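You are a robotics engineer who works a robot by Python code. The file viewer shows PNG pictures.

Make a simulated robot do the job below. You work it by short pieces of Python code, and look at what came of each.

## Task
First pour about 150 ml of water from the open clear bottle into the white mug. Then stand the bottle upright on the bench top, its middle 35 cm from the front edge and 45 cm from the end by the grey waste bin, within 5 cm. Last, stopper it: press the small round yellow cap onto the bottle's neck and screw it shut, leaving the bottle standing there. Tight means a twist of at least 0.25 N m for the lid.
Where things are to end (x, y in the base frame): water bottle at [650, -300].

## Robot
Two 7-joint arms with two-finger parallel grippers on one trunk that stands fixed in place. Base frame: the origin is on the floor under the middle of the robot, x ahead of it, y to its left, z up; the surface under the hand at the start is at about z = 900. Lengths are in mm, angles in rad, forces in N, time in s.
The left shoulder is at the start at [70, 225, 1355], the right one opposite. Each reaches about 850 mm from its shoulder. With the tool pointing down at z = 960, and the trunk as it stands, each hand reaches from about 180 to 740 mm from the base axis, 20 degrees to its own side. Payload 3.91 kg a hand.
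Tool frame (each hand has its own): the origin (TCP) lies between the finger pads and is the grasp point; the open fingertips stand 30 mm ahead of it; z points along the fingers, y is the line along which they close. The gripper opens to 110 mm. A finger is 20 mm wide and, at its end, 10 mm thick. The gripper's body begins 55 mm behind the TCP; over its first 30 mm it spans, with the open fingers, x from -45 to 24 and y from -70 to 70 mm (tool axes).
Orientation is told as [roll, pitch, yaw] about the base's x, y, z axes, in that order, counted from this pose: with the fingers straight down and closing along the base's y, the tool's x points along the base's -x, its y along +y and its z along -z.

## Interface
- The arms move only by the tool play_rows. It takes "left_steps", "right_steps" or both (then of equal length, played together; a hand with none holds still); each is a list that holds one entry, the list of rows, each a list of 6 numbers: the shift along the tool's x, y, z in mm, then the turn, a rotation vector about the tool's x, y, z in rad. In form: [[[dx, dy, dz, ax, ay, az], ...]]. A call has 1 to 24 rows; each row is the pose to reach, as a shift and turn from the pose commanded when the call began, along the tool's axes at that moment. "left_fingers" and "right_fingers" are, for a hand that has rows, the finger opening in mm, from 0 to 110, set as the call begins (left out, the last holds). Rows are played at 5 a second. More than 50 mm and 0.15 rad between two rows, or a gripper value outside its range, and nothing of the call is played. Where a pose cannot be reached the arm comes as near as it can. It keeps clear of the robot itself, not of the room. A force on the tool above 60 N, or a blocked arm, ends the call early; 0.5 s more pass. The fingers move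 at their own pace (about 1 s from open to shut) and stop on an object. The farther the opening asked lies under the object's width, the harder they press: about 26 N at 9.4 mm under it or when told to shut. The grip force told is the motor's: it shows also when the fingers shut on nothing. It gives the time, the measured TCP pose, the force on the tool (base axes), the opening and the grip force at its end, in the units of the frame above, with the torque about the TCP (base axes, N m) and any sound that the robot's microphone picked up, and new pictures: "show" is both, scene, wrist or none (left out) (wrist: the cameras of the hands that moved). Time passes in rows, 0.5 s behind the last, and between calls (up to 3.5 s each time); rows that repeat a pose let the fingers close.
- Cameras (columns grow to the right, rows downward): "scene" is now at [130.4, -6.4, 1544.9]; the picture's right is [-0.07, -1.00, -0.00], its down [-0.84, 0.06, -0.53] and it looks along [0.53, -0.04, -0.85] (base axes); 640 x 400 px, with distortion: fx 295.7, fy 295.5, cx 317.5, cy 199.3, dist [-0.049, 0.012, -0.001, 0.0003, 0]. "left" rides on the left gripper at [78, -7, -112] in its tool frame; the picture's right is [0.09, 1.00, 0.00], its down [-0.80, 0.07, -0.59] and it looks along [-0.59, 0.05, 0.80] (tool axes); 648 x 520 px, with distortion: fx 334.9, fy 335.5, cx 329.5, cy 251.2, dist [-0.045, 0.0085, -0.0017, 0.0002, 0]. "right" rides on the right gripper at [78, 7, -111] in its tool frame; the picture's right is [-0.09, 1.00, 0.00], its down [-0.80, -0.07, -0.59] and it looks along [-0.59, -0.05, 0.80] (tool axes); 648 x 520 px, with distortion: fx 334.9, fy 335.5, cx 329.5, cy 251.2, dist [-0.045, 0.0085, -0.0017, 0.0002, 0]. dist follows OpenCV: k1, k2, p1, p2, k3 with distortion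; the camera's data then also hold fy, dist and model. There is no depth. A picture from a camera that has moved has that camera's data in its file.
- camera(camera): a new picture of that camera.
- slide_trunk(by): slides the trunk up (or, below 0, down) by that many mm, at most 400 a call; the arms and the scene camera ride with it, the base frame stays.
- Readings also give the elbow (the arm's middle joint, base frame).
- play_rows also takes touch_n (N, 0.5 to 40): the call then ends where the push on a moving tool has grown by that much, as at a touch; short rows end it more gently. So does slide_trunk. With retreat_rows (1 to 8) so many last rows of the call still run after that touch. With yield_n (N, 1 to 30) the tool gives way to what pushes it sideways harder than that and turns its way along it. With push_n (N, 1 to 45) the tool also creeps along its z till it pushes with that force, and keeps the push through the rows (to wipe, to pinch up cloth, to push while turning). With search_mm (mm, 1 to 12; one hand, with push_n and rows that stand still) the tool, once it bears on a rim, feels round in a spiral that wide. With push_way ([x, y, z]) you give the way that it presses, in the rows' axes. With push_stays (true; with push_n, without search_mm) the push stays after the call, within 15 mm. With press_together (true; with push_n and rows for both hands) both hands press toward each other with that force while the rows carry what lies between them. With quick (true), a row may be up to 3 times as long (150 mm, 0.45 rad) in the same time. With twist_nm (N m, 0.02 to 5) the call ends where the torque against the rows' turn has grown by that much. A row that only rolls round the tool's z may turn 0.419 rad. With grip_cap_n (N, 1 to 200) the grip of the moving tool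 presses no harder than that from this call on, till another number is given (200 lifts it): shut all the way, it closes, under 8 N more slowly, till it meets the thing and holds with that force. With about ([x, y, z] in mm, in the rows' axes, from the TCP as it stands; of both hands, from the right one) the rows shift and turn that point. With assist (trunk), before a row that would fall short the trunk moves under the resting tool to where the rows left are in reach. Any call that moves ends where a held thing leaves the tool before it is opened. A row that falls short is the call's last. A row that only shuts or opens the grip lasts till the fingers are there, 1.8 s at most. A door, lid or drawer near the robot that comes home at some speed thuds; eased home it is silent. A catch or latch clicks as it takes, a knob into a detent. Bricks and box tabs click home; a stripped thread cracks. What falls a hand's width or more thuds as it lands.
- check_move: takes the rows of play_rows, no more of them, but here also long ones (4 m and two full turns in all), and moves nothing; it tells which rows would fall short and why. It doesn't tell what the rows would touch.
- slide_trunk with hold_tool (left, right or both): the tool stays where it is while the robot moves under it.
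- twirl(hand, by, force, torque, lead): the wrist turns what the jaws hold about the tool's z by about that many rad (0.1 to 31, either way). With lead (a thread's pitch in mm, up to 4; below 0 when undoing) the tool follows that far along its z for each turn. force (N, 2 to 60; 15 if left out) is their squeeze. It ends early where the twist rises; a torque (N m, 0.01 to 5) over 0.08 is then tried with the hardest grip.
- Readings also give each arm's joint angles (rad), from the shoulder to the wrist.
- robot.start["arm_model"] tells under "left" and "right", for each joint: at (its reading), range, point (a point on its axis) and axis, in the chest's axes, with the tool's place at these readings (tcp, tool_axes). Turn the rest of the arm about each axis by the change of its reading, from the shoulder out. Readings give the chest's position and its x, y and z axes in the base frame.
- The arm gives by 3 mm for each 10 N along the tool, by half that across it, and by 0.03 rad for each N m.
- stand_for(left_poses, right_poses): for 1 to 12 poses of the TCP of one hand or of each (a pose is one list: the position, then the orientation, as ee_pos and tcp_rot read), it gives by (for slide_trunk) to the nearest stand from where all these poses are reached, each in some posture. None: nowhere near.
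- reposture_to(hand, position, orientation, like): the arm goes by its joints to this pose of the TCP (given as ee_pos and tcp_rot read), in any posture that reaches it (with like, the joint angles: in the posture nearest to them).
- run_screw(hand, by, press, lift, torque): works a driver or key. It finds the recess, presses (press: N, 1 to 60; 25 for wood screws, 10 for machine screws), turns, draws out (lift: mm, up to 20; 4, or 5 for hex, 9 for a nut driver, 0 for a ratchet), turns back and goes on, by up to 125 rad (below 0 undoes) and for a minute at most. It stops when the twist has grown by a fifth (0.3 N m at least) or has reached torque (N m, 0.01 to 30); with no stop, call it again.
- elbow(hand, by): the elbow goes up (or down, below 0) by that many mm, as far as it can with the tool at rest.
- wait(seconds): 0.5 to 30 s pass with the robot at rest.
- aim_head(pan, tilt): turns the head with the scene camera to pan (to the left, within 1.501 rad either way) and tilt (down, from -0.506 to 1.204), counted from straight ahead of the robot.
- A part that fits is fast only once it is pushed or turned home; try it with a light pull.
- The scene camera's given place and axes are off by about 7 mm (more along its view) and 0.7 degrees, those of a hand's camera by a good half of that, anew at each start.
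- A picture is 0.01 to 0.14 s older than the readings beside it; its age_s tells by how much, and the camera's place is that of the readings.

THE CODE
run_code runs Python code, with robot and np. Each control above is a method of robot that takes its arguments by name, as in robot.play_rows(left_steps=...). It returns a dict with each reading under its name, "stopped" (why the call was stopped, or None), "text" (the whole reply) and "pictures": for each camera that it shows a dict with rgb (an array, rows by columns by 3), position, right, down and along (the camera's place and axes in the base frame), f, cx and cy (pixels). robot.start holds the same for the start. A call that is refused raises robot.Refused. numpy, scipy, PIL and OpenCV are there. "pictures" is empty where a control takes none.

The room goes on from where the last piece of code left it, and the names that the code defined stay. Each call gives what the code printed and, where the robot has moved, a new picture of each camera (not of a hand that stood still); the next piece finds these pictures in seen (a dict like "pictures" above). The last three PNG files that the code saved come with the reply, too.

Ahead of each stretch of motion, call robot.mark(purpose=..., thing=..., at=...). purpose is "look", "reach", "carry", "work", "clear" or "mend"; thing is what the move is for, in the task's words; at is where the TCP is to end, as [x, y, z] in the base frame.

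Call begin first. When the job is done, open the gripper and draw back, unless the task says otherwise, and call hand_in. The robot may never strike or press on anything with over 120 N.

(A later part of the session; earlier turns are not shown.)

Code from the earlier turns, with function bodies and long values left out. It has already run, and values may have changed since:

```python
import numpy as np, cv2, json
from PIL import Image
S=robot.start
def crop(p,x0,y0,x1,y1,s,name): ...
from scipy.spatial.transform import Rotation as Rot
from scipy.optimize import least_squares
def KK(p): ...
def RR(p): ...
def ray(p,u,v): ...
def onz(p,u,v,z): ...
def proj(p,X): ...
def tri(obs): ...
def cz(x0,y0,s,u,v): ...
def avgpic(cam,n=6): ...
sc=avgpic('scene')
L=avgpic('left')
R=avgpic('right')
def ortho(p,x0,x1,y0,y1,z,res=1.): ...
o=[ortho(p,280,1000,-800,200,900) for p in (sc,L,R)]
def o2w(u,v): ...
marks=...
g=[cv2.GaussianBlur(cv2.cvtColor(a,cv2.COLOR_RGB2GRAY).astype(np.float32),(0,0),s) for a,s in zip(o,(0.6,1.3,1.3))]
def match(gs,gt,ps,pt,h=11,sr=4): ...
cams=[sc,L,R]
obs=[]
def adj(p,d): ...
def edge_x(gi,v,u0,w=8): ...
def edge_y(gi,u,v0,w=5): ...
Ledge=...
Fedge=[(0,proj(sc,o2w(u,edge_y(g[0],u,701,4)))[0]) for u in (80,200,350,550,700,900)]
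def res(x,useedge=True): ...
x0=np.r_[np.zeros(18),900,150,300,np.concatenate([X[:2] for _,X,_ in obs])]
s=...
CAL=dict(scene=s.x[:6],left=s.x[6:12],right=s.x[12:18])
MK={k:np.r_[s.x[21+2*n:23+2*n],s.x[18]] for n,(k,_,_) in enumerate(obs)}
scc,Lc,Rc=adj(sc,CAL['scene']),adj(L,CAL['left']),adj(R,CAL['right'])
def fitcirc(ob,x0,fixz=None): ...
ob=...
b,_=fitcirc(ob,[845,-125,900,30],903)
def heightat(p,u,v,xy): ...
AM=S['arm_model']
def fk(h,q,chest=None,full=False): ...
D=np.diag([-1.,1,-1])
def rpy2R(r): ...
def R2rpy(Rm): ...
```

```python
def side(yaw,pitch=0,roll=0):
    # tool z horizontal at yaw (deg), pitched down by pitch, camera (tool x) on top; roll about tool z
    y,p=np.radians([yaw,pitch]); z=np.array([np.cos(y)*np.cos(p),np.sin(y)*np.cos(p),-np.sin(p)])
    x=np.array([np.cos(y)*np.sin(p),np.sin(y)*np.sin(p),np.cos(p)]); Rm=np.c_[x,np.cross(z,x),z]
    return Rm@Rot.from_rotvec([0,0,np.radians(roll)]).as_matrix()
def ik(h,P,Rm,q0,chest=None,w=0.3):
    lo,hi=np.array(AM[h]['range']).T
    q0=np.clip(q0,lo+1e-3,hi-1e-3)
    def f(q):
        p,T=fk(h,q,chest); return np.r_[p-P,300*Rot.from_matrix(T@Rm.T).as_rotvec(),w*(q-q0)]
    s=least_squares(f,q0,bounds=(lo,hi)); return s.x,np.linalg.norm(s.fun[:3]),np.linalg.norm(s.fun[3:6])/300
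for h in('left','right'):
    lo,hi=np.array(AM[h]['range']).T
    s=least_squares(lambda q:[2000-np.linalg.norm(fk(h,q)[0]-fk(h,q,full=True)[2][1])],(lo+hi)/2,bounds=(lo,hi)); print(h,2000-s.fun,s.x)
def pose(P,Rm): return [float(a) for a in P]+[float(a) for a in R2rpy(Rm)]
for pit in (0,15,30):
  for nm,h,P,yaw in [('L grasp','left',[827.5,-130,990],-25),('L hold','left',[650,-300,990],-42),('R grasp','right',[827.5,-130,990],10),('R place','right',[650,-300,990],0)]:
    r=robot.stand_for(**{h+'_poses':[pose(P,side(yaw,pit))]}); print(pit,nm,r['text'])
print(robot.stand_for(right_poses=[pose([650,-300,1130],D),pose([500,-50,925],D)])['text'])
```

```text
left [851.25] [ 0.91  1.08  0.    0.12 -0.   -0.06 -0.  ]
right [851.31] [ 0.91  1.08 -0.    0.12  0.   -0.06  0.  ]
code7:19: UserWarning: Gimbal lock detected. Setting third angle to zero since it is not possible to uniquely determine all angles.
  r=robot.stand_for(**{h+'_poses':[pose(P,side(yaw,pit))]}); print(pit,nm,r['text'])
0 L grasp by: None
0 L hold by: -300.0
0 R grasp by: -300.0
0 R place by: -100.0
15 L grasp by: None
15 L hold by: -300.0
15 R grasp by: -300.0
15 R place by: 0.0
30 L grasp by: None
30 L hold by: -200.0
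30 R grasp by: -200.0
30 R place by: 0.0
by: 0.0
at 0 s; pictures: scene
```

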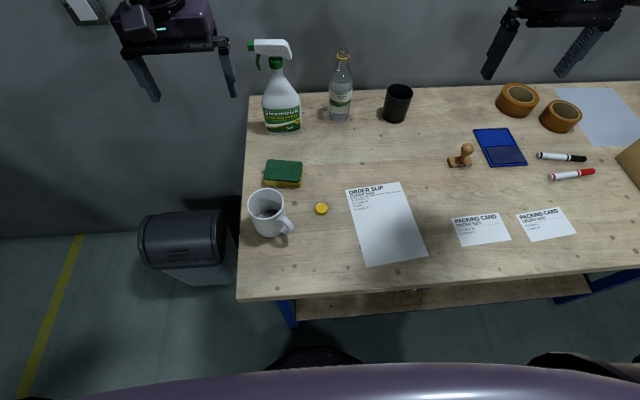

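```python
import warnings; warnings.filterwarnings('ignore')
from scipy.spatial.transform import Slerp
CH=np.array(S['chest position'])
def sols(h,P,Rm,dz,n=40):
    lo,hi=np.array(AM[h]['range']).T; out=[]; rng=np.random.default_rng(0)
    for i in range(n):
        q,e,a=ik(h,np.array(P,float),Rm,rng.uniform(lo,hi),CH+[0,0,dz],w=.05)
        if e<1 and a<.01:
            el=fk(h,q,CH+[0,0,dz],True)[2][3]; out.append((min((q-lo).min(),(hi-q).min()),q,el))
    out.sort(key=lambda t:-t[2][2]); return out
for nm,h,P,Rm,dz in [('Rgrasp up','right',[827.5,-130,990],side(10,15),-250),('Rgrasp camdown','right',[827.5,-130,990],side(10,15,180),-250),('Lhold up','left',[650,-300,990],side(-42,20),-250),('Lhold down','left',[650,-300,990],side(-42,20,180),-250)]:
    print(nm)
    o_=sols(h,P,Rm,dz,24)
    for m,q,el in o_[::max(1,len(o_)//6)]: print('  ',round(m,2),q,el.round(0))
```

```text
Rgrasp up
   0.0 [ 1.96  0.23 -2.57  1.1  -0.04 -0.34 -0.61] [ 349. -284. 1202.]
   0.89 [ 1.4   0.49 -1.42  1.1  -0.2  -0.45 -1.63] [ 341. -349. 1061.]
   0.89 [ 1.38  0.49 -1.4   1.1  -0.2  -0.45 -1.65] [ 340. -349. 1058.]
   0.73 [ 1.04  0.33 -0.74  1.1  -0.2  -0.55 -2.27] [ 326. -311.  973.]
   0.0 [ 0.9  -0.4   0.41  1.1   0.04 -0.66  2.54] [ 301. -116.  948.]
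   0.0 [ 0.85 -0.17  0.06  1.1  -0.06 -0.65  3.  ] [ 305. -177.  925.]
   0.0 [ 0.86 -0.02 -0.14  1.1  -0.11 -0.64 -3.  ] [ 310. -217.  924.]
Rgrasp camdown
   0.41 [ 1.79  0.4  -2.16  1.1  -0.12 -0.37  2.14] [ 349. -326. 1157.]
   0.85 [ 1.56  0.48 -1.72  1.1  -0.18 -0.41  1.76] [ 345. -348. 1100.]
   0.89 [ 1.4   0.49 -1.43  1.1  -0.2  -0.45  1.51] [ 341. -349. 1062.]
   0.78 [ 1.11  0.38 -0.87  1.1  -0.21 -0.53  1.01] [ 330. -324.  990.]
   0.1 [ 0.87 -0.31  0.26  1.1  -0.   -0.66 -0.41] [ 302. -140.  935.]
   0.49 [ 0.89  0.09 -0.3   1.1  -0.15 -0.62  0.36] [ 314. -248.  931.]
   0.38 [ 0.86 -0.02 -0.14  1.1  -0.11 -0.64  0.13] [ 310. -216.  924.]
Lhold up
   0.0 [ 1.94 -0.4  -2.29  0.95 -0.19 -0.21 -0.6 ] [ 327.   93. 1190.]
   0.0 [ 1.94 -0.4  -2.29  0.95 -0.19 -0.21 -0.6 ] [ 327.   93. 1190.]
   0.13 [ 1.71 -0.27 -1.88  0.93 -0.3  -0.32 -1.1 ] [ 353.  126. 1138.]
   0.17 [ 1.56 -0.23 -1.65  0.93 -0.33 -0.39 -1.37] [ 357.  136. 1103.]
   0.17 [ 1.5  -0.23 -1.56  0.93 -0.34 -0.42 -1.49] [ 357.  137. 1087.]
   0.17 [ 1.5  -0.23 -1.55  0.93 -0.34 -0.42 -1.5 ] [ 357.  137. 1086.]
   0.17 [ 1.41 -0.23 -1.42  0.93 -0.33 -0.47 -1.67] [ 355.  138. 1063.]
   0.1 [ 1.14 -0.3  -1.01  0.94 -0.26 -0.6  -2.24] [330. 120. 997.]
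   0.04 [ 1.03 -0.36 -0.84  0.95 -0.2  -0.65 -2.5 ] [312. 104. 975.]
   0.0 [ 0.98 -0.4  -0.77  0.95 -0.16 -0.67 -2.63] [303.  94. 967.]
Lhold down
   0.1 [ 1.78 -0.3  -2.01  0.94 -0.27 -0.28  2.21] [ 346.  118. 1157.]
   0.17 [ 1.55 -0.23 -1.64  0.93 -0.33 -0.39  1.75] [ 357.  136. 1100.]
   0.1 [ 1.14 -0.3  -1.01  0.94 -0.26 -0.6   0.91] [331. 120. 998.]
   0.0 [ 0.98 -0.4  -0.77  0.95 -0.16 -0.67  0.51] [303.  94. 967.]
   0.0 [ 0.98 -0.4  -0.77  0.95 -0.16 -0.67  0.51] [303.  94. 967.]
   0.0 [ 0.98 -0.4  -0.77  0.95 -0.16 -0.67  0.51] [303.  94. 967.]
   0.0 [ 0.98 -0.4  -0.77  0.95 -0.16 -0.67  0.51] [303.  94. 967.]
at 0 s; pictures: none, as the robot has not moved
```

```python
def sd(yaw,pit): return side(yaw,pit,180)
def tiltR(R0,psi,th): # tilt about the level axis at yaw psi; top goes to psi+90
    a=np.array([np.cos(np.radians(psi)),np.sin(np.radians(psi)),0]); return Rot.from_rotvec(-a*np.radians(th)).as_matrix()@R0
keys={'grasp':('right',[827.5,-130,988],sd(8,20)),'lift':('right',[815,-130,1020],sd(8,20)),'pour':('right',[570,-20,1015],tiltR(sd(50,20),50,85)),'place':('right',[650,-300,988],sd(5,20)),
'cap':('right',[500,-50,930],sd(60,90)),'screw':('right',[650,-300,1135],sd(0,90)),'abovescrew':('right',[650,-300,1175],sd(0,90)),
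'Lview':('left',[430,170,1170],sd(-45,80)),'Lhold':('left',[650,-300,995],sd(-45,20))}
for k,(h,P,Rm) in keys.items():
    print(k,robot.stand_for(**{h+'_poses':[pose(P,Rm)]})['text'])
    for dz in(-200,-260):
        o_=[s for s in sols(h,P,Rm,dz,14) if s[1][1]<1.57]
        if o_:
            m,q,el=max(o_,key=lambda t:t[0]+t[2][2]/1000); print('   ',dz,round(m,2),q,el.round(0))
        else: print('   ',dz,'none')
print(robot.stand_for(right_poses=[pose(P,Rm) for h,P,Rm in keys.values() if h=='right'],left_poses=None)['text'])
```

```text
grasp by: -300.0
    -200 0.84 [ 1.5   0.43 -1.72  1.03 -0.22 -0.42  1.78] [ 350. -334. 1134.]
    -260 0.86 [ 1.45  0.46 -1.4   1.06 -0.36 -0.48  1.58] [ 346. -341. 1065.]
lift by: -200.0
    -200 0.9 [ 1.4   0.5  -1.43  1.13 -0.3  -0.51  1.58] [ 340. -351. 1113.]
    -260 0.9 [ 1.51  0.5  -1.39  1.14 -0.45 -0.51  1.64] [ 343. -352. 1081.]
pour by: 0.0
    -200 0.47 [ 1.32  0.83 -1.82  2.04  0.54 -0.62 -0.33] [ 278. -434. 1097.]
    -260 0.4 [ 1.58  0.86 -1.88  2.11  0.36 -0.7  -0.09] [ 280. -441. 1091.]
place by: 0.0
    -200 0.64 [ 1.37  1.27 -1.6   1.88 -0.14 -0.52  1.63] [ 177. -506. 1134.]
    -260 0.6 [ 1.5   1.29 -1.54  1.91 -0.36 -0.51  1.74] [ 174. -508. 1089.]
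cap by: 0.0
    -200 0.0 [ 2.36 -0.01 -2.56  1.69 -0.51  0.69  2.19] [ 294. -211. 1357.]
    -260 0.02 [ 2.49  0.   -2.55  1.69 -0.53  0.82  2.19] [ 265. -215. 1325.]
screw by: 0.0
    -200 none
    -260 none
abovescrew by: 0.0
    -200 none
    -260 none
Lview by: 0.0
    -200 0.0 [ 2.97  0.54 -2.46  1.93 -1.02  0.97  2.02] [ 131.  368. 1413.]
    -260 0.0 [ 2.97  0.48 -2.38  1.75 -1.26  1.09  1.82] [ 132.  351. 1362.]
Lhold by: -300.0
    -200 0.17 [ 1.46 -0.23 -1.67  0.9  -0.23 -0.33  1.65] [ 356.  138. 1122.]
    -260 0.18 [ 1.62 -0.22 -1.69  0.93 -0.34 -0.3   1.81] [ 358.  139. 1108.]
by: None
at 0 s; pictures: scene
```

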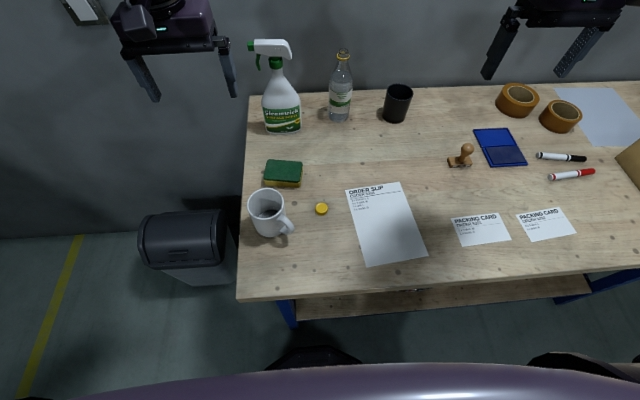

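```python
def margin_ik(h,P,Rm,dz,q0):
    lo,hi=np.array(AM[h]['range']).T; c=CH+[0,0,dz]
    def f(q):
        p,T=fk(h,q,c); u=(2*q-lo-hi)/(hi-lo); return np.r_[p-P,300*Rot.from_matrix(T@Rm.T).as_rotvec(),3*u[:6]**6]
    s=least_squares(f,np.clip(q0,lo+.01,hi-.01),bounds=(lo,hi)); q=s.x
    return q,round(np.linalg.norm(s.fun[:6]),1),round(min((q-lo)[:6].min(),(hi-q)[:6].min()),2),fk(h,q,c,True)[2][3].round(0)
for B in ([650,-300],[635,-285]):
  print(B)
  for dz in (-50,-100,-150,-200):
    print(dz,'screw',*margin_ik('right',np.r_[B,1135],sd(0,90),dz,np.array([2.3,.3,-2.3,1.2,-.8,.9,2.])))
    print(dz,'above',*margin_ik('right',np.r_[B,1165],sd(0,90),dz,np.array([2.3,.3,-2.3,1.2,-.8,.9,2.])))
    print(dz,'Lhold',*margin_ik('left',np.r_[B,1010],sd(-43,22),dz,np.array([1.4,-.2,-1.6,.9,-.2,-.3,1.6])))
for dz in (-100,-150,-200): print(dz,'grasp',*margin_ik('right',np.array([827.5,-130,990]),sd(8,20),dz,np.array([1.4,.4,-1.6,.9,-.2,-.3,1.6])))
```

```text
[650, -300]
-50 screw [ 1.96  0.25 -2.49  0.7  -1.33  0.86  1.94] 0.2 0.08 [ 348. -288. 1403.]
-50 above [ 1.99  0.2  -2.57  0.64 -1.38  0.96  1.88] 0.6 0.0 [ 347. -275. 1412.]
-50 Lhold [ 1.11 -0.37 -1.55  0.56 -0.04 -0.24  1.25] 0.2 0.03 [ 314.   97. 1184.]
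-100 screw [ 2.    0.18 -2.57  0.57 -1.47  0.97  1.8 ] 3.5 0.0 [ 348. -268. 1364.]
-100 above [ 2.08  0.2  -2.57  0.64 -1.47  0.97  1.82] 11.9 0.0 [ 338. -274. 1385.]
-100 Lhold [ 1.2  -0.29 -1.52  0.73 -0.13 -0.34  1.32] 0.1 0.11 [ 332.  118. 1154.]
-150 screw [ 2.13  0.21 -2.57  0.68 -1.47  0.97  1.83] 18.2 0.0 [ 331. -277. 1347.]
-150 above [ 2.19  0.22 -2.57  0.73 -1.47  0.98  1.85] 28.6 0.0 [ 320. -281. 1364.]
-150 Lhold [ 1.29 -0.26 -1.5   0.84 -0.22 -0.4   1.4 ] 0.1 0.15 [ 345.  129. 1130.]
-200 screw [ 2.23  0.23 -2.57  0.76 -1.47  0.98  1.86] 36.1 0.0 [ 313. -283. 1324.]
-200 above [ 2.29  0.24 -2.57  0.79 -1.47  0.98  1.87] 48.1 0.0 [ 302. -286. 1338.]
-200 Lhold [ 1.4  -0.24 -1.48  0.89 -0.33 -0.42  1.5 ] 0.1 0.16 [ 353.  135. 1110.]
[635, -285]
-50 screw [ 2.02  0.32 -2.41  0.88 -1.32  0.76  2.04] 0.1 0.15 [ 337. -308. 1418.]
-50 above [ 2.07  0.28 -2.48  0.85 -1.34  0.85  2.01] 0.2 0.09 [ 333. -297. 1433.]
-50 Lhold [ 1.09 -0.24 -1.55  0.78 -0.03 -0.34  1.24] 0.1 0.16 [ 324.  132. 1173.]
-100 screw [ 2.11  0.25 -2.54  0.82 -1.35  0.92  1.99] 0.2 0.03 [ 331. -287. 1392.]
-100 above [ 2.11  0.19 -2.57  0.71 -1.47  0.98  1.86] 1.9 0.0 [ 333. -273. 1394.]
-100 Lhold [ 1.18 -0.19 -1.52  0.91 -0.12 -0.42  1.31] 0.0 0.21 [ 339.  148. 1146.]
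-150 screw [ 2.16  0.2  -2.57  0.75 -1.47  0.99  1.88] 8.6 0.0 [ 326. -276. 1357.]
-150 above [ 2.23  0.22 -2.57  0.8  -1.47  0.99  1.89] 19.5 0.0 [ 314. -279. 1373.]
-150 Lhold [ 1.28 -0.16 -1.5   1.   -0.23 -0.47  1.41] 0.0 0.24 [ 351.  156. 1123.]
-200 screw [ 2.27  0.22 -2.57  0.82 -1.47  0.99  1.9 ] 27.2 0.0 [ 307. -281. 1333.]
-200 above [ 2.33  0.23 -2.57  0.85 -1.47  1.    1.91] 39.5 0.0 [ 296. -284. 1346.]
-200 Lhold [ 1.39 -0.15 -1.48  1.05 -0.34 -0.48  1.53] 0.0 0.25 [ 359.  160. 1105.]
-100 grasp [ 1.07  0.32 -1.18  0.85 -0.03 -0.38  1.16] 0.0 0.72 [ 329. -302. 1122.]
-150 grasp [ 1.11  0.37 -1.12  0.96 -0.12 -0.46  1.17] 0.0 0.77 [ 330. -317. 1086.]
-200 grasp [ 1.17  0.4  -1.08  1.03 -0.23 -0.52  1.2 ] 0.0 0.8 [ 335. -326. 1054.]
at 0 s; pictures: none, as the robot has not moved
```

```python
CUR={h:(np.array(S[h+'_ee_pos'],float),rpy2R(S[h+'_tcp_rot'])) for h in('left','right')}
def torows(h,poses,base=None):
    P0_,R0=CUR[h] if base is None else base
    return [[float(a) for a in np.r_[R0.T@(np.array(P)-P0_),Rot.from_matrix(R0.T@Rm).as_rotvec()]] for P,Rm in poses]
for dz in (0,-50,-80,-120,-200,-300):
    up=np.array([0,0,-dz])
    r=robot.check_move(left_steps=[torows('left',[(np.array([500,50,1150])+up,sd(-35,55)),(np.array([570,-225,1040])+up,sd(-43,22)),(np.array([640,-290,1010])+up,sd(-43,22))])])
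    print(dz,'L',r['text'])
    r=robot.check_move(right_steps=[torows('right',[(np.array([600,-250,1150])+up,sd(5,55)),(np.array([700,-148,1020])+up,sd(8,20)),(np.array([827.5,-130,990])+up,sd(8,20))])])
    print(dz,'R',r['text'])
    r=robot.check_move(right_steps=[torows('right',[(np.array([640,-290,1165])+up,sd(0,90)),(np.array([640,-290,1135])+up,sd(0,90))])])
    print(dz,'Rs',r['text'])
```

```text
0 L left hand would fall short: row 3 (row 3: the arm would meet the robot's body; short by 7.0 mm and 0.0 rad; the last pose is in reach with the trunk moved by -150.0 mm; with assist the robot looks for a place from which the rows are in reach)
0 R right hand would fall short: row 2, 3 (row 2: joint 1, 2 at its end (1 is at the shoulder); short by 85.0 mm and 0.262 rad; another posture of the arm reaches the last pose; with assist the robot looks for a place from which the rows are in reach)
0 Rs right hand would fall short: row 1, 2 (row 1: joint 2, 5 at its end (1 is at the shoulder); short by 84.0 mm and 0.0 rad; another posture of the arm reaches the last pose; with assist the robot looks for a place from which the rows are in reach)
-50 L every row is in reach
-50 R right hand would fall short: row 2, 3 (row 2: joint 1, 2 at its end (1 is at the shoulder); short by 55.0 mm and 0.175 rad; another posture of the arm reaches the last pose; with assist the robot looks for a place from which the rows are in reach)
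-50 Rs right hand would fall short: row 1, 2 (row 1: joint 2, 5 at its end (1 is at the shoulder); short by 94.0 mm and 0.0 rad; another posture of the arm reaches the last pose; with assist the robot looks for a place from which the rows are in reach)
-80 L every row is in reach
-80 R right hand would fall short: row 2, 3 (row 2: joint 1, 2 at its end (1 is at the shoulder); short by 37.0 mm and 0.122 rad; another posture of the arm reaches the last pose; with assist the robot looks for a place from which the rows are in reach)
-80 Rs right hand would fall short: row 1, 2 (row 1: joint 2, 5 at its end (1 is at the shoulder); short by 98.0 mm and 0.017 rad; another posture of the arm reaches the last pose; with assist the robot looks for a place from which the rows are in reach)
-120 L every row is in reach
-120 R right hand would fall short: row 2, 3 (row 2: joint 1, 2 at its end (1 is at the shoulder); short by 15.0 mm and 0.052 rad; another posture of the arm reaches the last pose; with assist the robot looks for a place from which the rows are in reach)
-120 Rs right hand would fall short: row 1, 2 (row 1: joint 2, 5 at its end (1 is at the shoulder); short by 108.0 mm and 0.0 rad; another posture of the arm reaches the last pose; with assist the robot looks for a place from which the rows are in reach)
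-200 L every row is in reach
-200 R right hand would fall short: row 3 (row 3: joint 1, 2 at its end (1 is at the shoulder); short by 100.0 mm and 0.0 rad; another posture of the arm reaches the last pose; with assist the robot looks for a place from which the rows are in reach)
-200 Rs right hand would fall short: row 1, 2 (row 1: joint 2, 5 at its end (1 is at the shoulder); short by 135.0 mm and 0.0 rad; no clear posture reaches the last pose from here; it does with the tool turned by [0.262, 0.0, 0.0] rad about the base axes; with assist the robot looks for a place from which the rows are in reach)
-300 L every row is in reach
-300 R right hand would fall short: row 3 (row 3: joint 1, 2 at its end (1 is at the shoulder); short by 65.0 mm and 0.0 rad; another posture of the arm reaches the last pose; with assist the robot looks for a place from which the rows are in reach)
-300 Rs right hand would fall short: row 1, 2 (row 1: joint 2, 5 at its end (1 is at the shoulder); short by 202.0 mm and 0.0 rad; no clear posture reaches the last pose from here; it does with the tool turned by [-0.192, -0.192, 0.0] rad about the base axes; with assist the robot looks for a place from which the rows are in reach)
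at 0 s; pictures: scene
```

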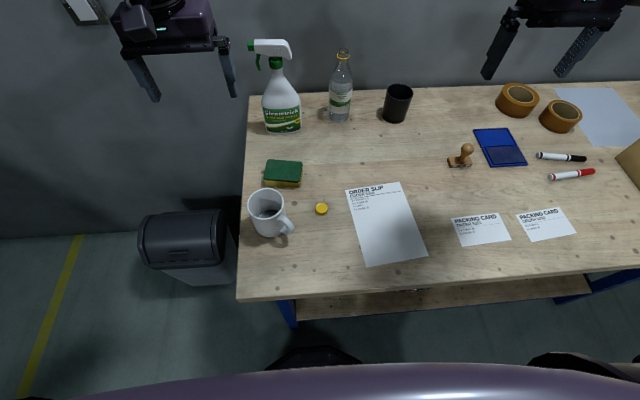

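```python
DZ=-70; c=CH+[0,0,DZ]; qB=np.array(S['right_joint angles'])
def simrep(P,Rm,q0):
    q,e,a=ik('right',np.array(P,float),Rm,np.array(q0),c,w=1)
    path=[fk('right',qB+(q-qB)*t,c,True) for t in np.linspace(0,1,11)]
    A,B=path[0][0],path[-1][0]; dev=[]
    for p,_,_ in path:
        t=np.clip((p-A)@(B-A)/((B-A)@(B-A)),0,1); dev.append(np.linalg.norm(p-A-t*(B-A)))
    return q,e,max(dev),path
for P,Rm,q0 in [([660,-160,1040],sd(8,22),[1.1,.7,-1.5,1.6,0,-.5,1.4]),([600,-260,1080],sd(10,30),[1.1,1.,-1.5,1.8,0,-.5,1.4]),([560,-330,1120],sd(10,50),[1.2,1.2,-1.5,1.8,0,-.5,1.4])]:
    q,e,dev,path=simrep(P,Rm,q0); print(P,q,round(e,1),'dev',round(dev))
    for p,T,pts in path: print('   ',p.round(0),T[:,2],pts[3].round(0))
```

```text
[660, -160, 1040] [ 1.09  0.89 -1.47  1.77  0.01 -0.74  1.44] 0.0 dev 258
    [ 503. -355. 1224.] [ 0. -0. -1.] [ 204. -393. 1496.]
    [ 504. -445. 1221.] [ 0.18 -0.02 -0.98] [ 160. -434. 1483.]
    [ 499. -515. 1198.] [ 0.32 -0.04 -0.95] [ 121. -468. 1456.]
    [ 497. -558. 1159.] [ 0.45 -0.05 -0.89] [  93. -495. 1417.]
    [ 506. -571. 1110.] [ 0.55 -0.05 -0.83] [  78. -514. 1370.]
    [ 528. -553. 1061.] [ 0.64 -0.03 -0.76] [  78. -524. 1320.]
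    [ 561. -506. 1022.] [ 0.72 -0.01 -0.69] [  93. -525. 1274.]
    [ 599. -435. 1001.] [ 0.79  0.02 -0.61] [ 122. -517. 1234.]
    [ 633. -348.  999.] [ 0.84  0.05 -0.53] [ 161. -501. 1206.]
    [ 655. -253. 1014.] [ 0.89  0.09 -0.45] [ 206. -477. 1192.]
    [ 660. -160. 1040.] [ 0.92  0.13 -0.37] [ 252. -447. 1193.]
[600, -260, 1080] [ 1.2   1.29 -1.41  2.01 -0.38 -0.54  1.68] 0.0 dev 221
    [ 503. -355. 1224.] [ 0. -0. -1.] [ 204. -393. 1496.]
    [ 495. -435. 1228.] [ 0.14 -0.05 -0.99] [ 160. -425. 1492.]
    [ 482. -497. 1216.] [ 0.25 -0.08 -0.96] [ 120. -454. 1475.]
    [ 472. -538. 1190.] [ 0.35 -0.09 -0.93] [  88. -478. 1449.]
    [ 471. -555. 1155.] [ 0.45 -0.09 -0.89] [  66. -498. 1414.]
    [ 481. -548. 1117.] [ 0.53 -0.07 -0.84] [  56. -512. 1376.]
    [ 503. -518. 1085.] [ 0.61 -0.03 -0.79] [  59. -522. 1337.]
    [ 532. -469. 1063.] [ 0.69  0.01 -0.73] [  74. -526. 1303.]
    [ 562. -405. 1056.] [ 0.75  0.06 -0.66] [  99. -525. 1275.]
    [ 586. -334. 1063.] [ 0.81  0.1  -0.58] [ 131. -519. 1257.]
    [ 600. -260. 1080.] [ 0.85  0.15 -0.5 ] [ 168. -508. 1251.]
[560, -330, 1120] [ 1.5   1.35 -1.35  1.94 -1.06 -0.23  1.91] 0.0 dev 225
    [ 503. -355. 1224.] [ 0. -0. -1.] [ 204. -393. 1496.]
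    [ 483. -435. 1243.] [ 0.12 -0.05 -0.99] [ 154. -424. 1496.]
    [ 457. -497. 1242.] [ 0.2  -0.07 -0.98] [ 109. -451. 1481.]
    [ 433. -538. 1223.] [ 0.27 -0.07 -0.96] [  73. -474. 1455.]
    [ 421. -557. 1192.] [ 0.33 -0.05 -0.94] [  49. -494. 1420.]
    [ 424. -555. 1156.] [ 0.38 -0.02 -0.93] [  39. -509. 1381.]
    [ 442. -532. 1125.] [ 0.43  0.02 -0.9 ] [  43. -519. 1344.]
    [ 470. -493. 1103.] [ 0.47  0.06 -0.88] [  60. -525. 1312.]
    [ 503. -443. 1096.] [ 0.52  0.09 -0.85] [  86. -526. 1290.]
    [ 534. -387. 1102.] [ 0.58  0.11 -0.81] [ 120. -522. 1280.]
    [ 560. -330. 1120.] [ 0.63  0.11 -0.77] [ 155. -514. 1284.]
at 0 s; pictures: none, as the robot has not moved
```

```python
for P,Rm in [([640,-300,1080],sd(15,30)),([620,-340,1090],sd(15,35)),([600,-380,1110],sd(15,40)),([620,-260,1060],sd(15,25))]:
  for q0 in ([1.1,1.,-1.5,1.8,0,-.5,1.4],[1.6,.9,-2.,1.8,0,-.5,1.8],[2.,.7,-2.4,1.8,0,-.5,2.1]):
    q,e,dev,path=simrep(P,Rm,q0); print(P,q,round(e,1),'dev',round(dev),'minz',round(min(p[0][2] for p in path)),path[-1][2][3].round(0))
```

```text
[640, -300, 1080] [ 1.23  1.27 -1.41  1.8  -0.37 -0.29  1.58] 0.0 dev 232 minz 1060 [ 174. -506. 1252.]
[640, -300, 1080] [ 1.73  1.24 -2.01  1.81 -0.25 -0.26  1.7 ] 0.0 dev 259 minz 1044 [ 184. -504. 1295.]
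[640, -300, 1080] [ 2.15  1.1  -2.57  1.81 -0.07 -0.24  1.88] 0.0 dev 273 minz 1014 [ 202. -488. 1352.]
[620, -340, 1090] [ 1.27  1.36 -1.38  1.81 -0.53 -0.19  1.61] 0.0 dev 230 minz 1077 [ 151. -515. 1265.]
[620, -340, 1090] [ 1.78  1.34 -1.96  1.81 -0.43 -0.16  1.69] 0.0 dev 260 minz 1060 [ 155. -514. 1296.]
[620, -340, 1090] [ 2.26  1.23 -2.57  1.82 -0.27 -0.12  1.82] 0.0 dev 277 minz 1033 [ 166. -505. 1344.]
[600, -380, 1110] [ 1.33  1.43 -1.33  1.79 -0.72 -0.09  1.61] 0.0 dev 227 minz 1099 [ 132. -520. 1276.]
[600, -380, 1110] [ 1.84  1.42 -1.89  1.79 -0.64 -0.06  1.66] 0.0 dev 259 minz 1082 [ 132. -520. 1297.]
[600, -380, 1110] [ 2.32  1.37 -2.44  1.8  -0.54 -0.03  1.73] 0.0 dev 282 minz 1061 [ 135. -517. 1325.]
[620, -260, 1060] [ 1.14  1.26 -1.46  1.91 -0.13 -0.41  1.51] 0.0 dev 227 minz 1041 [ 172. -505. 1241.]
[620, -260, 1060] [ 1.64  1.23 -2.06  1.91 -0.02 -0.4   1.64] 0.0 dev 255 minz 1028 [ 189. -502. 1285.]
[620, -260, 1060] [ 2.04  1.08 -2.57  1.91  0.12 -0.41  1.8 ] 0.0 dev 269 minz 1003 [ 213. -485. 1339.]
at 0 s; pictures: none, as the robot has not moved
```

```python
LAST={}
def upd(r):
    LAST.update({k:v for k,v in r.items() if k not in('pictures','text')}); return r
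def meas(h): return np.array(LAST[h+'_ee_pos'],float),rpy2R(LAST[h+'_tcp_rot'])
upd(S)
Pp,Rp=np.array([625.,-205,1050]),sd(14,24)
q,e,dev,path=simrep(Pp,Rp,[1.2,1.,-1.55,1.9,0,-.5,1.5]); print(q,dev)
robot.mark(purpose='reach',thing='open clear bottle',at=[float(a) for a in Pp])
r=upd(robot.slide_trunk(by=-70)); print(r['text'])
try:
    r=upd(robot.reposture_to(hand='right',position=[float(a) for a in Pp],orientation=[float(a) for a in R2rpy(Rp)],like=[float(a) for a in q])); print(r['text'])
except robot.Refused as ex: print('refused',ex)
```

```text
[ 1.19  1.12 -1.57  1.9  -0.06 -0.56  1.51] 237.1151304706701
t: 1.4
left_ee_pos: [530.1, 150.0, 1192.7]
left_tcp_rot: [0.001, 0.003, 0.0]
left_wrist_force: [0.1, -0.8, 0.6]
left_torque: [-0.01, 0.03, 0.0]
left_opening: 110.2
left_grasp_force: 0.1
left_joint angles: [2.264, 0.419, -2.072, 1.477, -1.461, 0.634, 2.503]
left_elbow: [293.8, 331.1, 1458.3]
right_ee_pos: [508.6, -357.5, 1222.1]
right_tcp_rot: [0.003, 0.001, -0.001]
right_wrist_force: [0.0, 0.6, -0.4]
right_torque: [0.05, 0.02, 0.04]
right_opening: 109.9
right_grasp_force: 0.0
right_joint angles: [-0.496, 2.519, 0.473, 1.52, -1.344, 0.806, 2.087]
right_elbow: [204.1, -394.8, 1498.7]
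trunk travel left (down, up): [-780.0, 160.0]
chest position: [5.8, -0.9, 1285.8]
chest axes: [[1.0, 0.0, -0.0042], [0.0, 1.0, 0.0007], [0.0042, -0.0007, 1.0]]
head pan, tilt: [-0.072, 1.004]
t: 5.9
left_ee_pos: [530.3, 149.5, 1192.4]
left_tcp_rot: [0.001, 0.003, 0.0]
left_wrist_force: [1.6, -0.1, 0.2]
left_torque: [-0.01, -0.02, -0.01]
left_opening: 110.2
left_grasp_force: 0.1
left_joint angles: [2.264, 0.417, -2.072, 1.475, -1.463, 0.634, 2.503]
left_elbow: [292.5, 330.1, 1456.9]
right_ee_pos: [625.0, -204.9, 1048.7]
right_tcp_rot: [-0.002, -1.148, 0.243]
right_wrist_force: [0.6, 0.1, -0.1]
right_torque: [0.03, 0.0, -0.04]
right_opening: 109.9
right_grasp_force: 0.0
right_joint angles: [1.119, 1.133, -1.48, 1.927, -0.079, -0.574, 1.487]
right_elbow: [201.3, -490.0, 1224.3]
trunk travel left (down, up): [-780.0, 160.0]
chest position: [5.9, -1.0, 1285.3]
chest axes: [[1.0, 0.0, -0.0043], [0.0, 1.0, 0.0008], [0.0043, -0.0008, 1.0]]
head pan, tilt: [-0.072, 1.004]
at 6 s; pictures: scene, right, left
```

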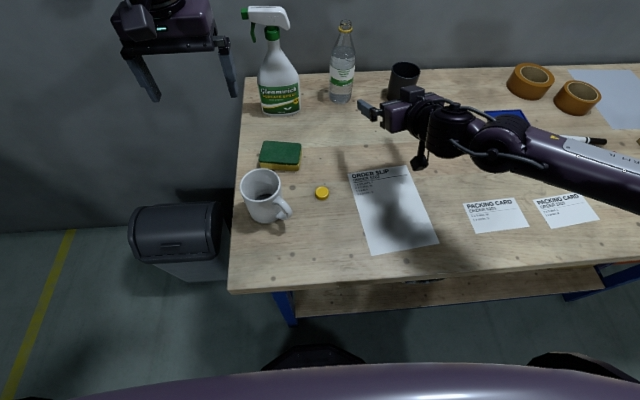

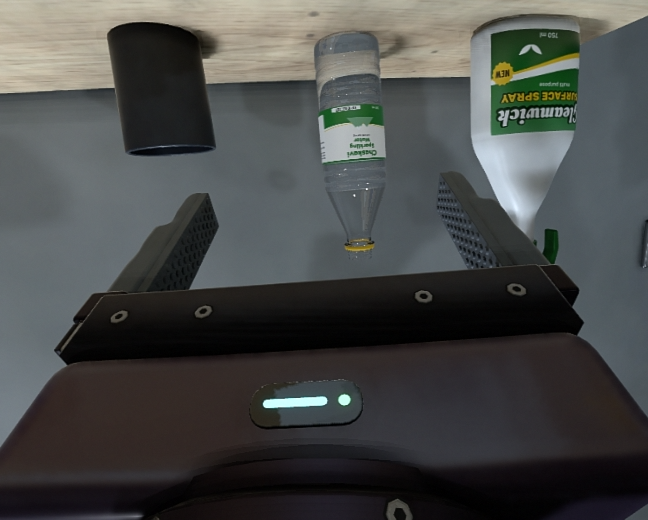

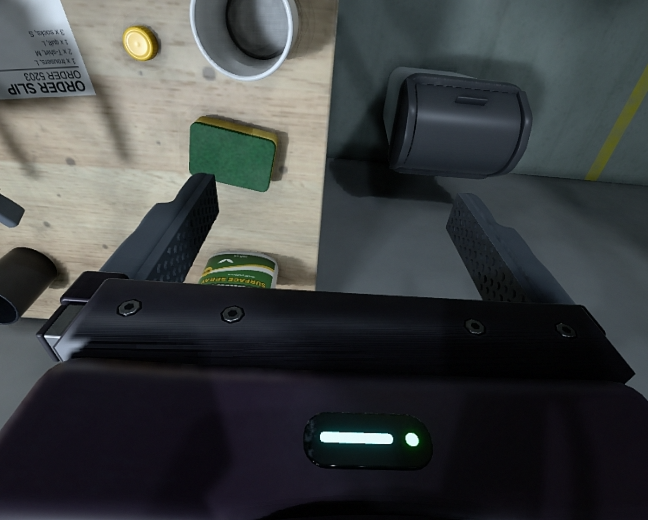

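```python
R1=avgpic('right',8); sc1=avgpic('scene',6); L1=avgpic('left',6)
R1c,sc1c,L1c=adj(R1,CAL['right']),adj(sc1,CAL['scene']),adj(L1,CAL['left'])
def vplane(p,B,w=60,z0=880,z1=1130,res=.25,grid=True):
    d=np.array(B[:2])-p['position'][:2]; d/=np.linalg.norm(d); s=np.array([d[1],-d[0],0])
    us=np.arange(-w,w,res); zs=np.arange(z1,z0,-res); Z,U=np.meshgrid(zs,us,indexing='ij')
    X=np.c_[B[0]+U.ravel()*s[0],B[1]+U.ravel()*s[1],Z.ravel()]
    uv=proj(p,X).reshape(Z.shape+(2,)).astype(np.float32); im=cv2.remap(p['rgb'],uv[...,0],uv[...,1],cv2.INTER_CUBIC)
    im=np.clip((im.astype(float)-40)*1.7,0,255).astype(np.uint8)
    if grid:
        for z in range(int(np.ceil(z0/10)*10),z1,10):
            y=int((z1-z)/res); cv2.line(im,(0,y),(25,y),(255,0,0),1); cv2.putText(im,str(z),(27,y+4),0,.4,(255,255,0),1)
        for u in range(-50,51,10):
            x=int((u+w)/res); cv2.line(im,(x,0),(x,15),(255,0,0),1)
    return im
B0=np.array([827.5,-130])
Image.fromarray(np.hstack([vplane(R1c,B0),vplane(sc1c,B0)])).save('a.png')
Image.fromarray(cv2.resize(R1['rgb'][20:275,290:410][::-1,::-1],None,fx=5,fy=5,interpolation=cv2.INTER_CUBIC)).save('b.png')
crop(sc1,390,80,540,180,7,'c.png')
print(R1c['position'])
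```

```text
[ 487.14 -230.2  1025.86]
at 6 s; pictures: a.png, b.png, c.png
```

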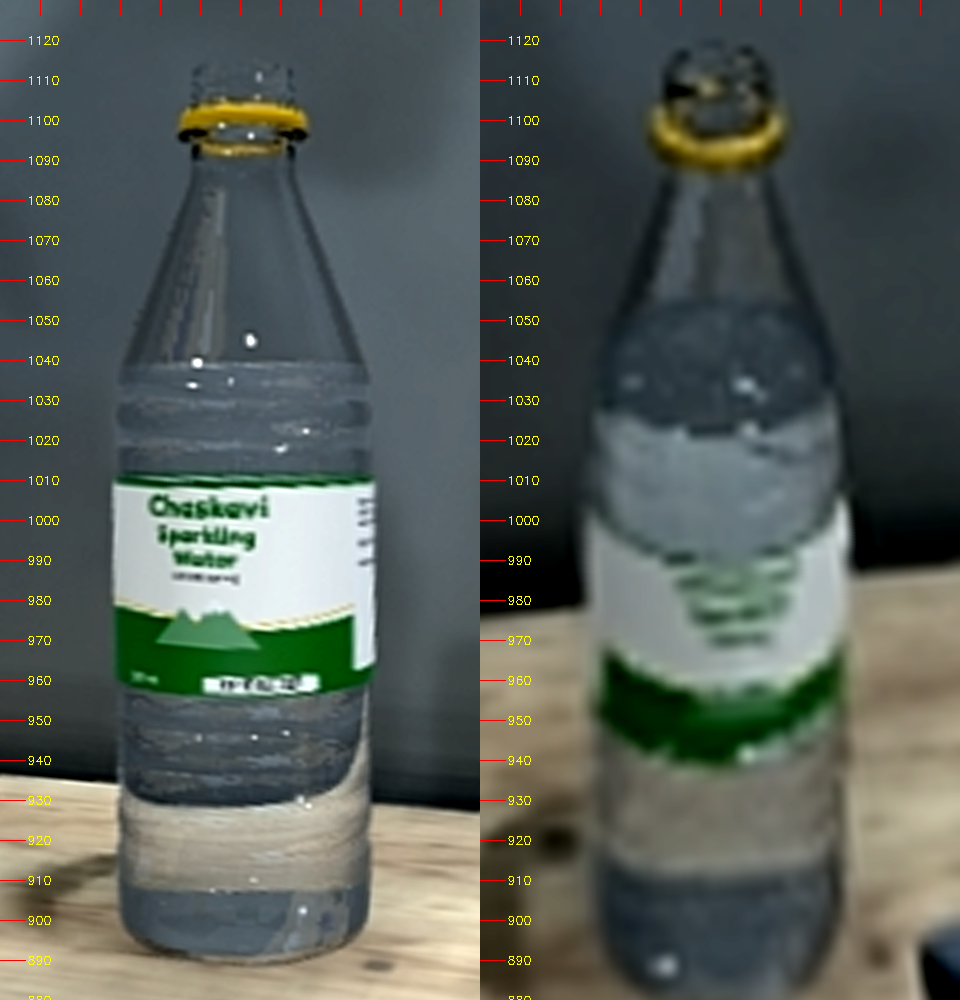

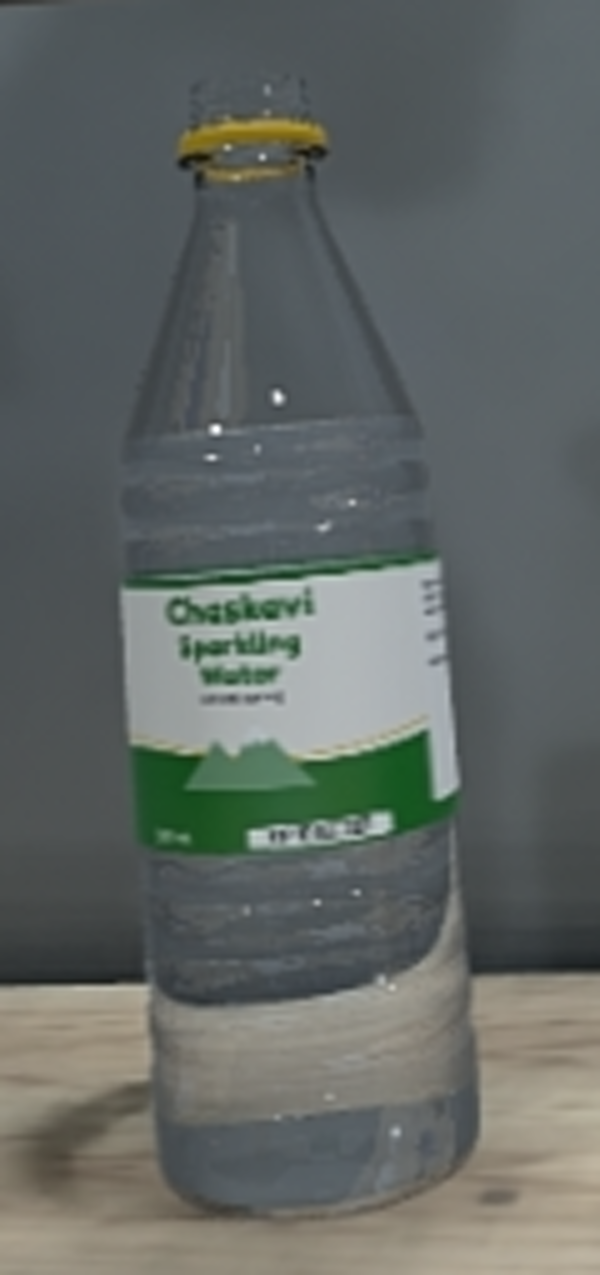

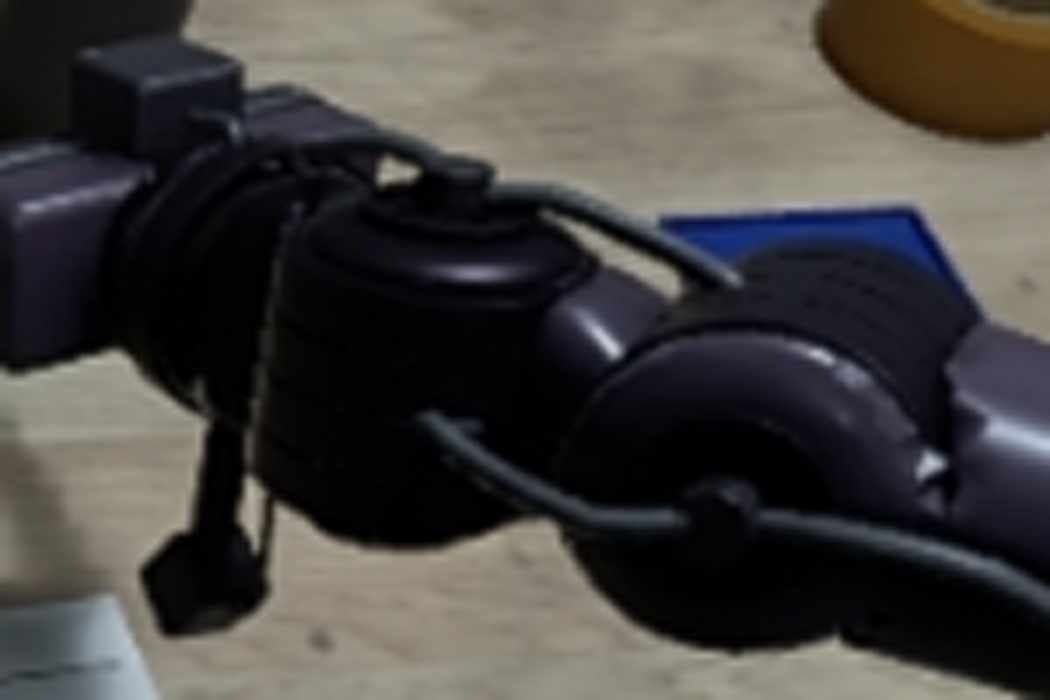

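```python
from scipy.interpolate import CubicSpline, PchipInterpolator
from scipy.spatial.transform import RotationSpline
CUR['right']=(Pp.copy(),Rp.copy()); CUR['left']=meas('left')
def path(way,n,ease=(True,True),ts=None):
    P=np.array([w[0] for w in way],float); Rs=Rot.from_matrix([w[1] for w in way])
    if ts is None:
        d=np.maximum(np.linalg.norm(np.diff(P,axis=0),axis=1),330*(Rs[1:]*Rs[:-1].inv()).magnitude())+1e-6; ts=np.r_[0,np.cumsum(d)]
    ts=np.array(ts,float)/ts[-1]
    u=np.linspace(0,1,401); v=np.ones_like(u); a=.25
    if ease[0]: v*=np.sin(np.pi/2*np.clip((u+.02)/a,0,1))
    if ease[1]: v*=np.sin(np.pi/2*np.clip((1.02-u)/a,0,1))
    s=np.r_[0,np.cumsum((v[1:]+v[:-1])/2)]; s/=s[-1]; t=np.interp(np.arange(1,n+1)/n,u,s)
    if len(way)==2: return [(P[0]+(P[1]-P[0])*k,Slerp(ts,Rs)(k).as_matrix()) for k in t]
    cs=PchipInterpolator(ts,P); rs=RotationSpline(ts,Rs)
    return [(cs(k),rs(k).as_matrix()) for k in t]
def steps(h,ps):
    a=[CUR[h]]+list(ps); return round(max(np.linalg.norm(a[i+1][0]-a[i][0]) for i in range(len(ps))),1),round(max(Rot.from_matrix(a[i+1][1]@a[i][1].T).magnitude() for i in range(len(ps))),3)
def check(**hp):
    print({h:steps(h,p) for h,p in hp.items()},robot.check_move(**{h+'_steps':[torows(h,p)] for h,p in hp.items()})['text'])
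def brief(r,hs=('left','right')):
    print('t',r['t'],'stopped',r['stopped'],'chest',r.get('chest position'))
    for h in hs: print(' ',h,r[h+'_ee_pos'],r[h+'_tcp_rot'],'F',r[h+'_wrist_force'],'T',r[h+'_torque'],'open',r[h+'_opening'],r[h+'_grasp_force'],'q',r[h+'_joint angles'],'el',r[h+'_elbow'])
    ex={k:v for k,v in r.items() if k not in S and k not in('pictures','text')}
    if ex: print('  ',ex)
def play(left=None,right=None,quiet=False,**kw):
    hp={h:p for h,p in(('left',left),('right',right)) if p is not None}
    r=upd(robot.play_rows(**{h+'_steps':[torows(h,p)] for h,p in hp.items()},**kw))
    for h,p in hp.items():
        CUR[h]=(np.array(p[-1][0],float),p[-1][1]) if not r['stopped'] else meas(h)
    if not quiet: brief(r,tuple(hp))
    return r
B0=np.array([827.5,-130.5]); GY,GP=10,18
a_=np.array([np.cos(np.radians(GY)),np.sin(np.radians(GY)),0]); Rg=sd(GY,GP)
G=np.r_[B0,989]-4*a_
pr=path([CUR['right'],(G-95*a_+[0,0,12],sd(GY,GP+1)),(G-45*a_+[0,0,2],Rg),(G,Rg)],10)
pl=path([CUR['left'],(np.array([430.,140,1192]),sd(-30,90))],10)
check(left=pl,right=pr)
for p,_ in pr: print(p)
```

```text
{'left': (np.float64(11.8), 0.061), 'right': (np.float64(26.9), 0.026)} every row is in reach
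[ 632.87 -198.12 1044.5 ]
[ 649.83 -185.07 1033.94]
[ 670.63 -171.86 1023.03]
[ 692.52 -160.8  1013.5 ]
[ 715.28 -152.02 1005.39]
[ 738.91 -145.65  998.58]
[ 764.51 -141.38  992.84]
[ 790.31 -137.06  990.23]
[ 812.64 -133.12  989.16]
[ 823.56 -131.19  989.  ]
at 6 s; pictures: scene
```

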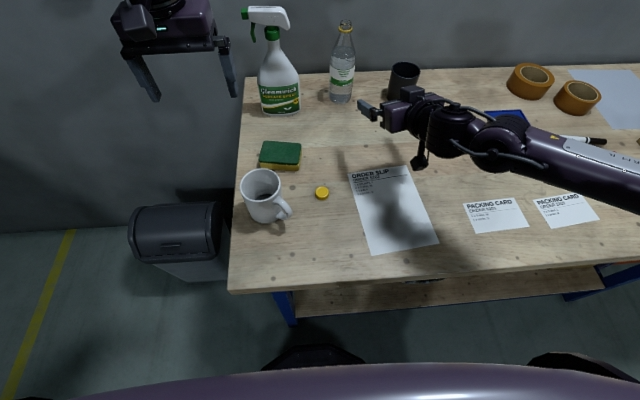

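```python
robot.mark(purpose='reach',thing='open clear bottle',at=[float(a) for a in G])
r=play(left=pl,right=pr)
```

```text
t 8.9 stopped None chest [5.8, 0.7, 1284.8]
  left [429.6, 142.1, 1191.0] [0.002, -0.001, -0.525] F [0.5, 1.1, -0.4] T [-0.01, 0.04, 0.02] open 110.2 0.1 q [2.517, 0.557, -2.143, 1.974, -1.265, 0.7, 2.34] el [233.0, 369.2, 1494.5]
  right [825.2, -129.9, 988.4] [-0.008, -1.254, 0.181] F [1.0, 0.5, -0.4] T [-0.03, 0.02, 0.0] open 109.9 0.0 q [1.145, 0.34, -1.504, 0.813, 0.079, -0.302, 1.415] el [334.3, -305.3, 1164.3]
   {"left joints allow a turn about the tool's z of": [5.411, -0.698], "right joints allow a turn about the tool's z of": [3.491, -5.411]}
at 9 s; pictures: scene, right, left
```

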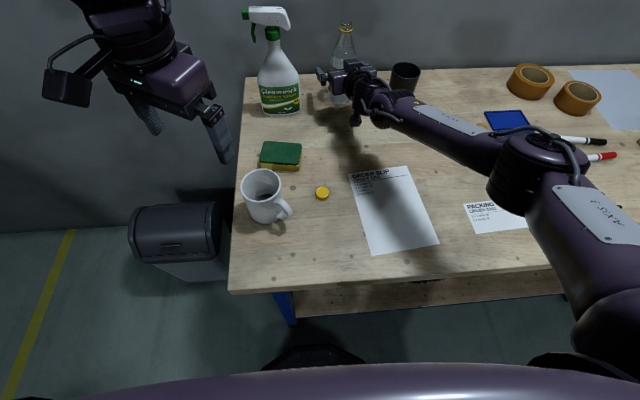

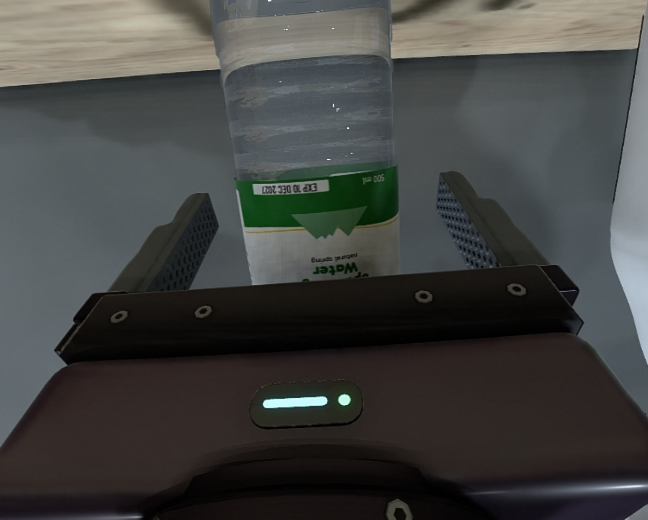

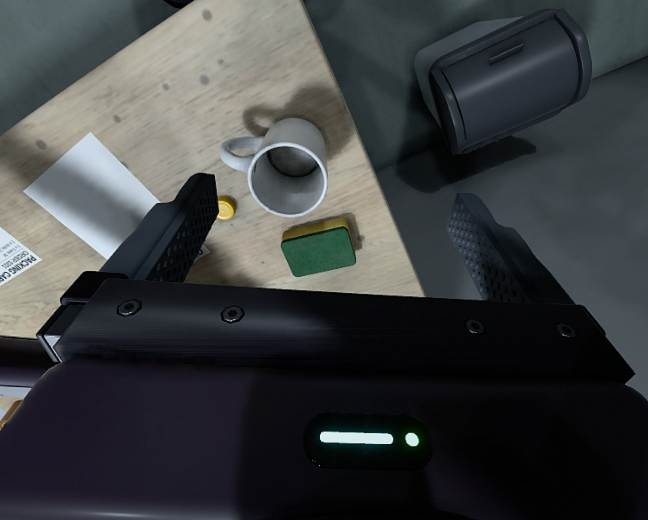

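```python
R2=avgpic('right',4); L2=avgpic('left',8); sc2=avgpic('scene',8)
R2c,L2c,sc2c=adj(R2,CAL['right']),adj(L2,CAL['left']),adj(sc2,CAL['scene'])
def fitcyl(obs,x0,r=None):
    def f(x):
        out=[]
        for p,u,v in obs:
            o_,d=ray(p,u,v); d2=d[:2]/np.linalg.norm(d[:2]); w=x[:2]-o_[:2]; out.append(abs(w[0]*d2[1]-w[1]*d2[0])-(r or x[2]))
        return out
    s=least_squares(f,x0); return s.x,s.fun
gR=R2['rgb'].astype(float).sum(2)
def ex(g_,v,u0,w=6):
    pr=g_[v-1:v+2,u0-w:u0+w+1].mean(0); d=np.abs(np.gradient(pr)); i=d.argmax(); s=slice(max(i-2,0),i+3); return u0-w+(np.arange(len(d))[s]*d[s]).sum()/d[s].sum()
eo=[(R2c,ex(gR,v,u),v) for v,u in[(240,245),(270,250),(225,399),(255,400)]]; print([e[1:] for e in eo])
print(fitcyl(eo,[827,-130],32.5))
Pm,Rm=meas('right'); print(proj(R2c,[Pm+Rm@[0,55,30],Pm+Rm@[0,-55,30],Pm+Rm@[10,55,30],Pm+Rm@[10,-55,30]]))
crop(L2,210,105,340,230,8,'a.png')
crop(R2,170,150,490,290,3,'b.png')
# volume model: s from bottle base
prof_s=np.array([1.5,4,9,134,193,212.]); prof_r=np.array([25,29.5,31.5,31.5,11.3,11.])
ss=np.linspace(1.5,212,843); rr=np.interp(ss,prof_s,prof_r); ds=ss[1]-ss[0]
def vol_tilt(th,head=0):
    th=np.radians(th); lvl=212*np.cos(th)-11*np.sin(th)+head
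    h=np.clip((lvl-ss*np.cos(th))/np.sin(th)/rr,-1,1); return (rr**2*(np.pi/2+np.arcsin(h)+h*np.sqrt(1-h*h))).sum()*ds/1000
V0=(np.pi*rr[ss<139.5]**2).sum()*ds/1000; print('V0',V0,'cap',(np.pi*rr**2).sum()*ds/1000)
print([(t,round(V0-vol_tilt(t))) for t in range(66,91,1)])
```

```text
[(np.float64(244.03950426026336), 240), (np.float64(248.97108208955223), 270), (np.float64(399.0295857988166), 225), (np.float64(399.39449541284404), 255)]
(array([ 828.3 , -129.76]), array([-0.04,  0.04,  0.04, -0.04]))
[[435.38 191.7 ]
 [213.93 210.03]
 [437.41 172.4 ]
 [208.01 192.  ]]
V0 426.16020972186914 cap 509.0206750236339
[(66, -59), (67, -56), (68, -52), (69, -48), (70, -43), (71, -37), (72, -31), (73, -24), (74, -16), (75, -7), (76, 4), (77, 16), (78, 31), (79, 48), (80, 67), (81, 88), (82, 109), (83, 132), (84, 154), (85, 178), (86, 201), (87, 224), (88, 247), (89, 269), (90, 291)]
at 9 s; pictures: a.png, b.png
```

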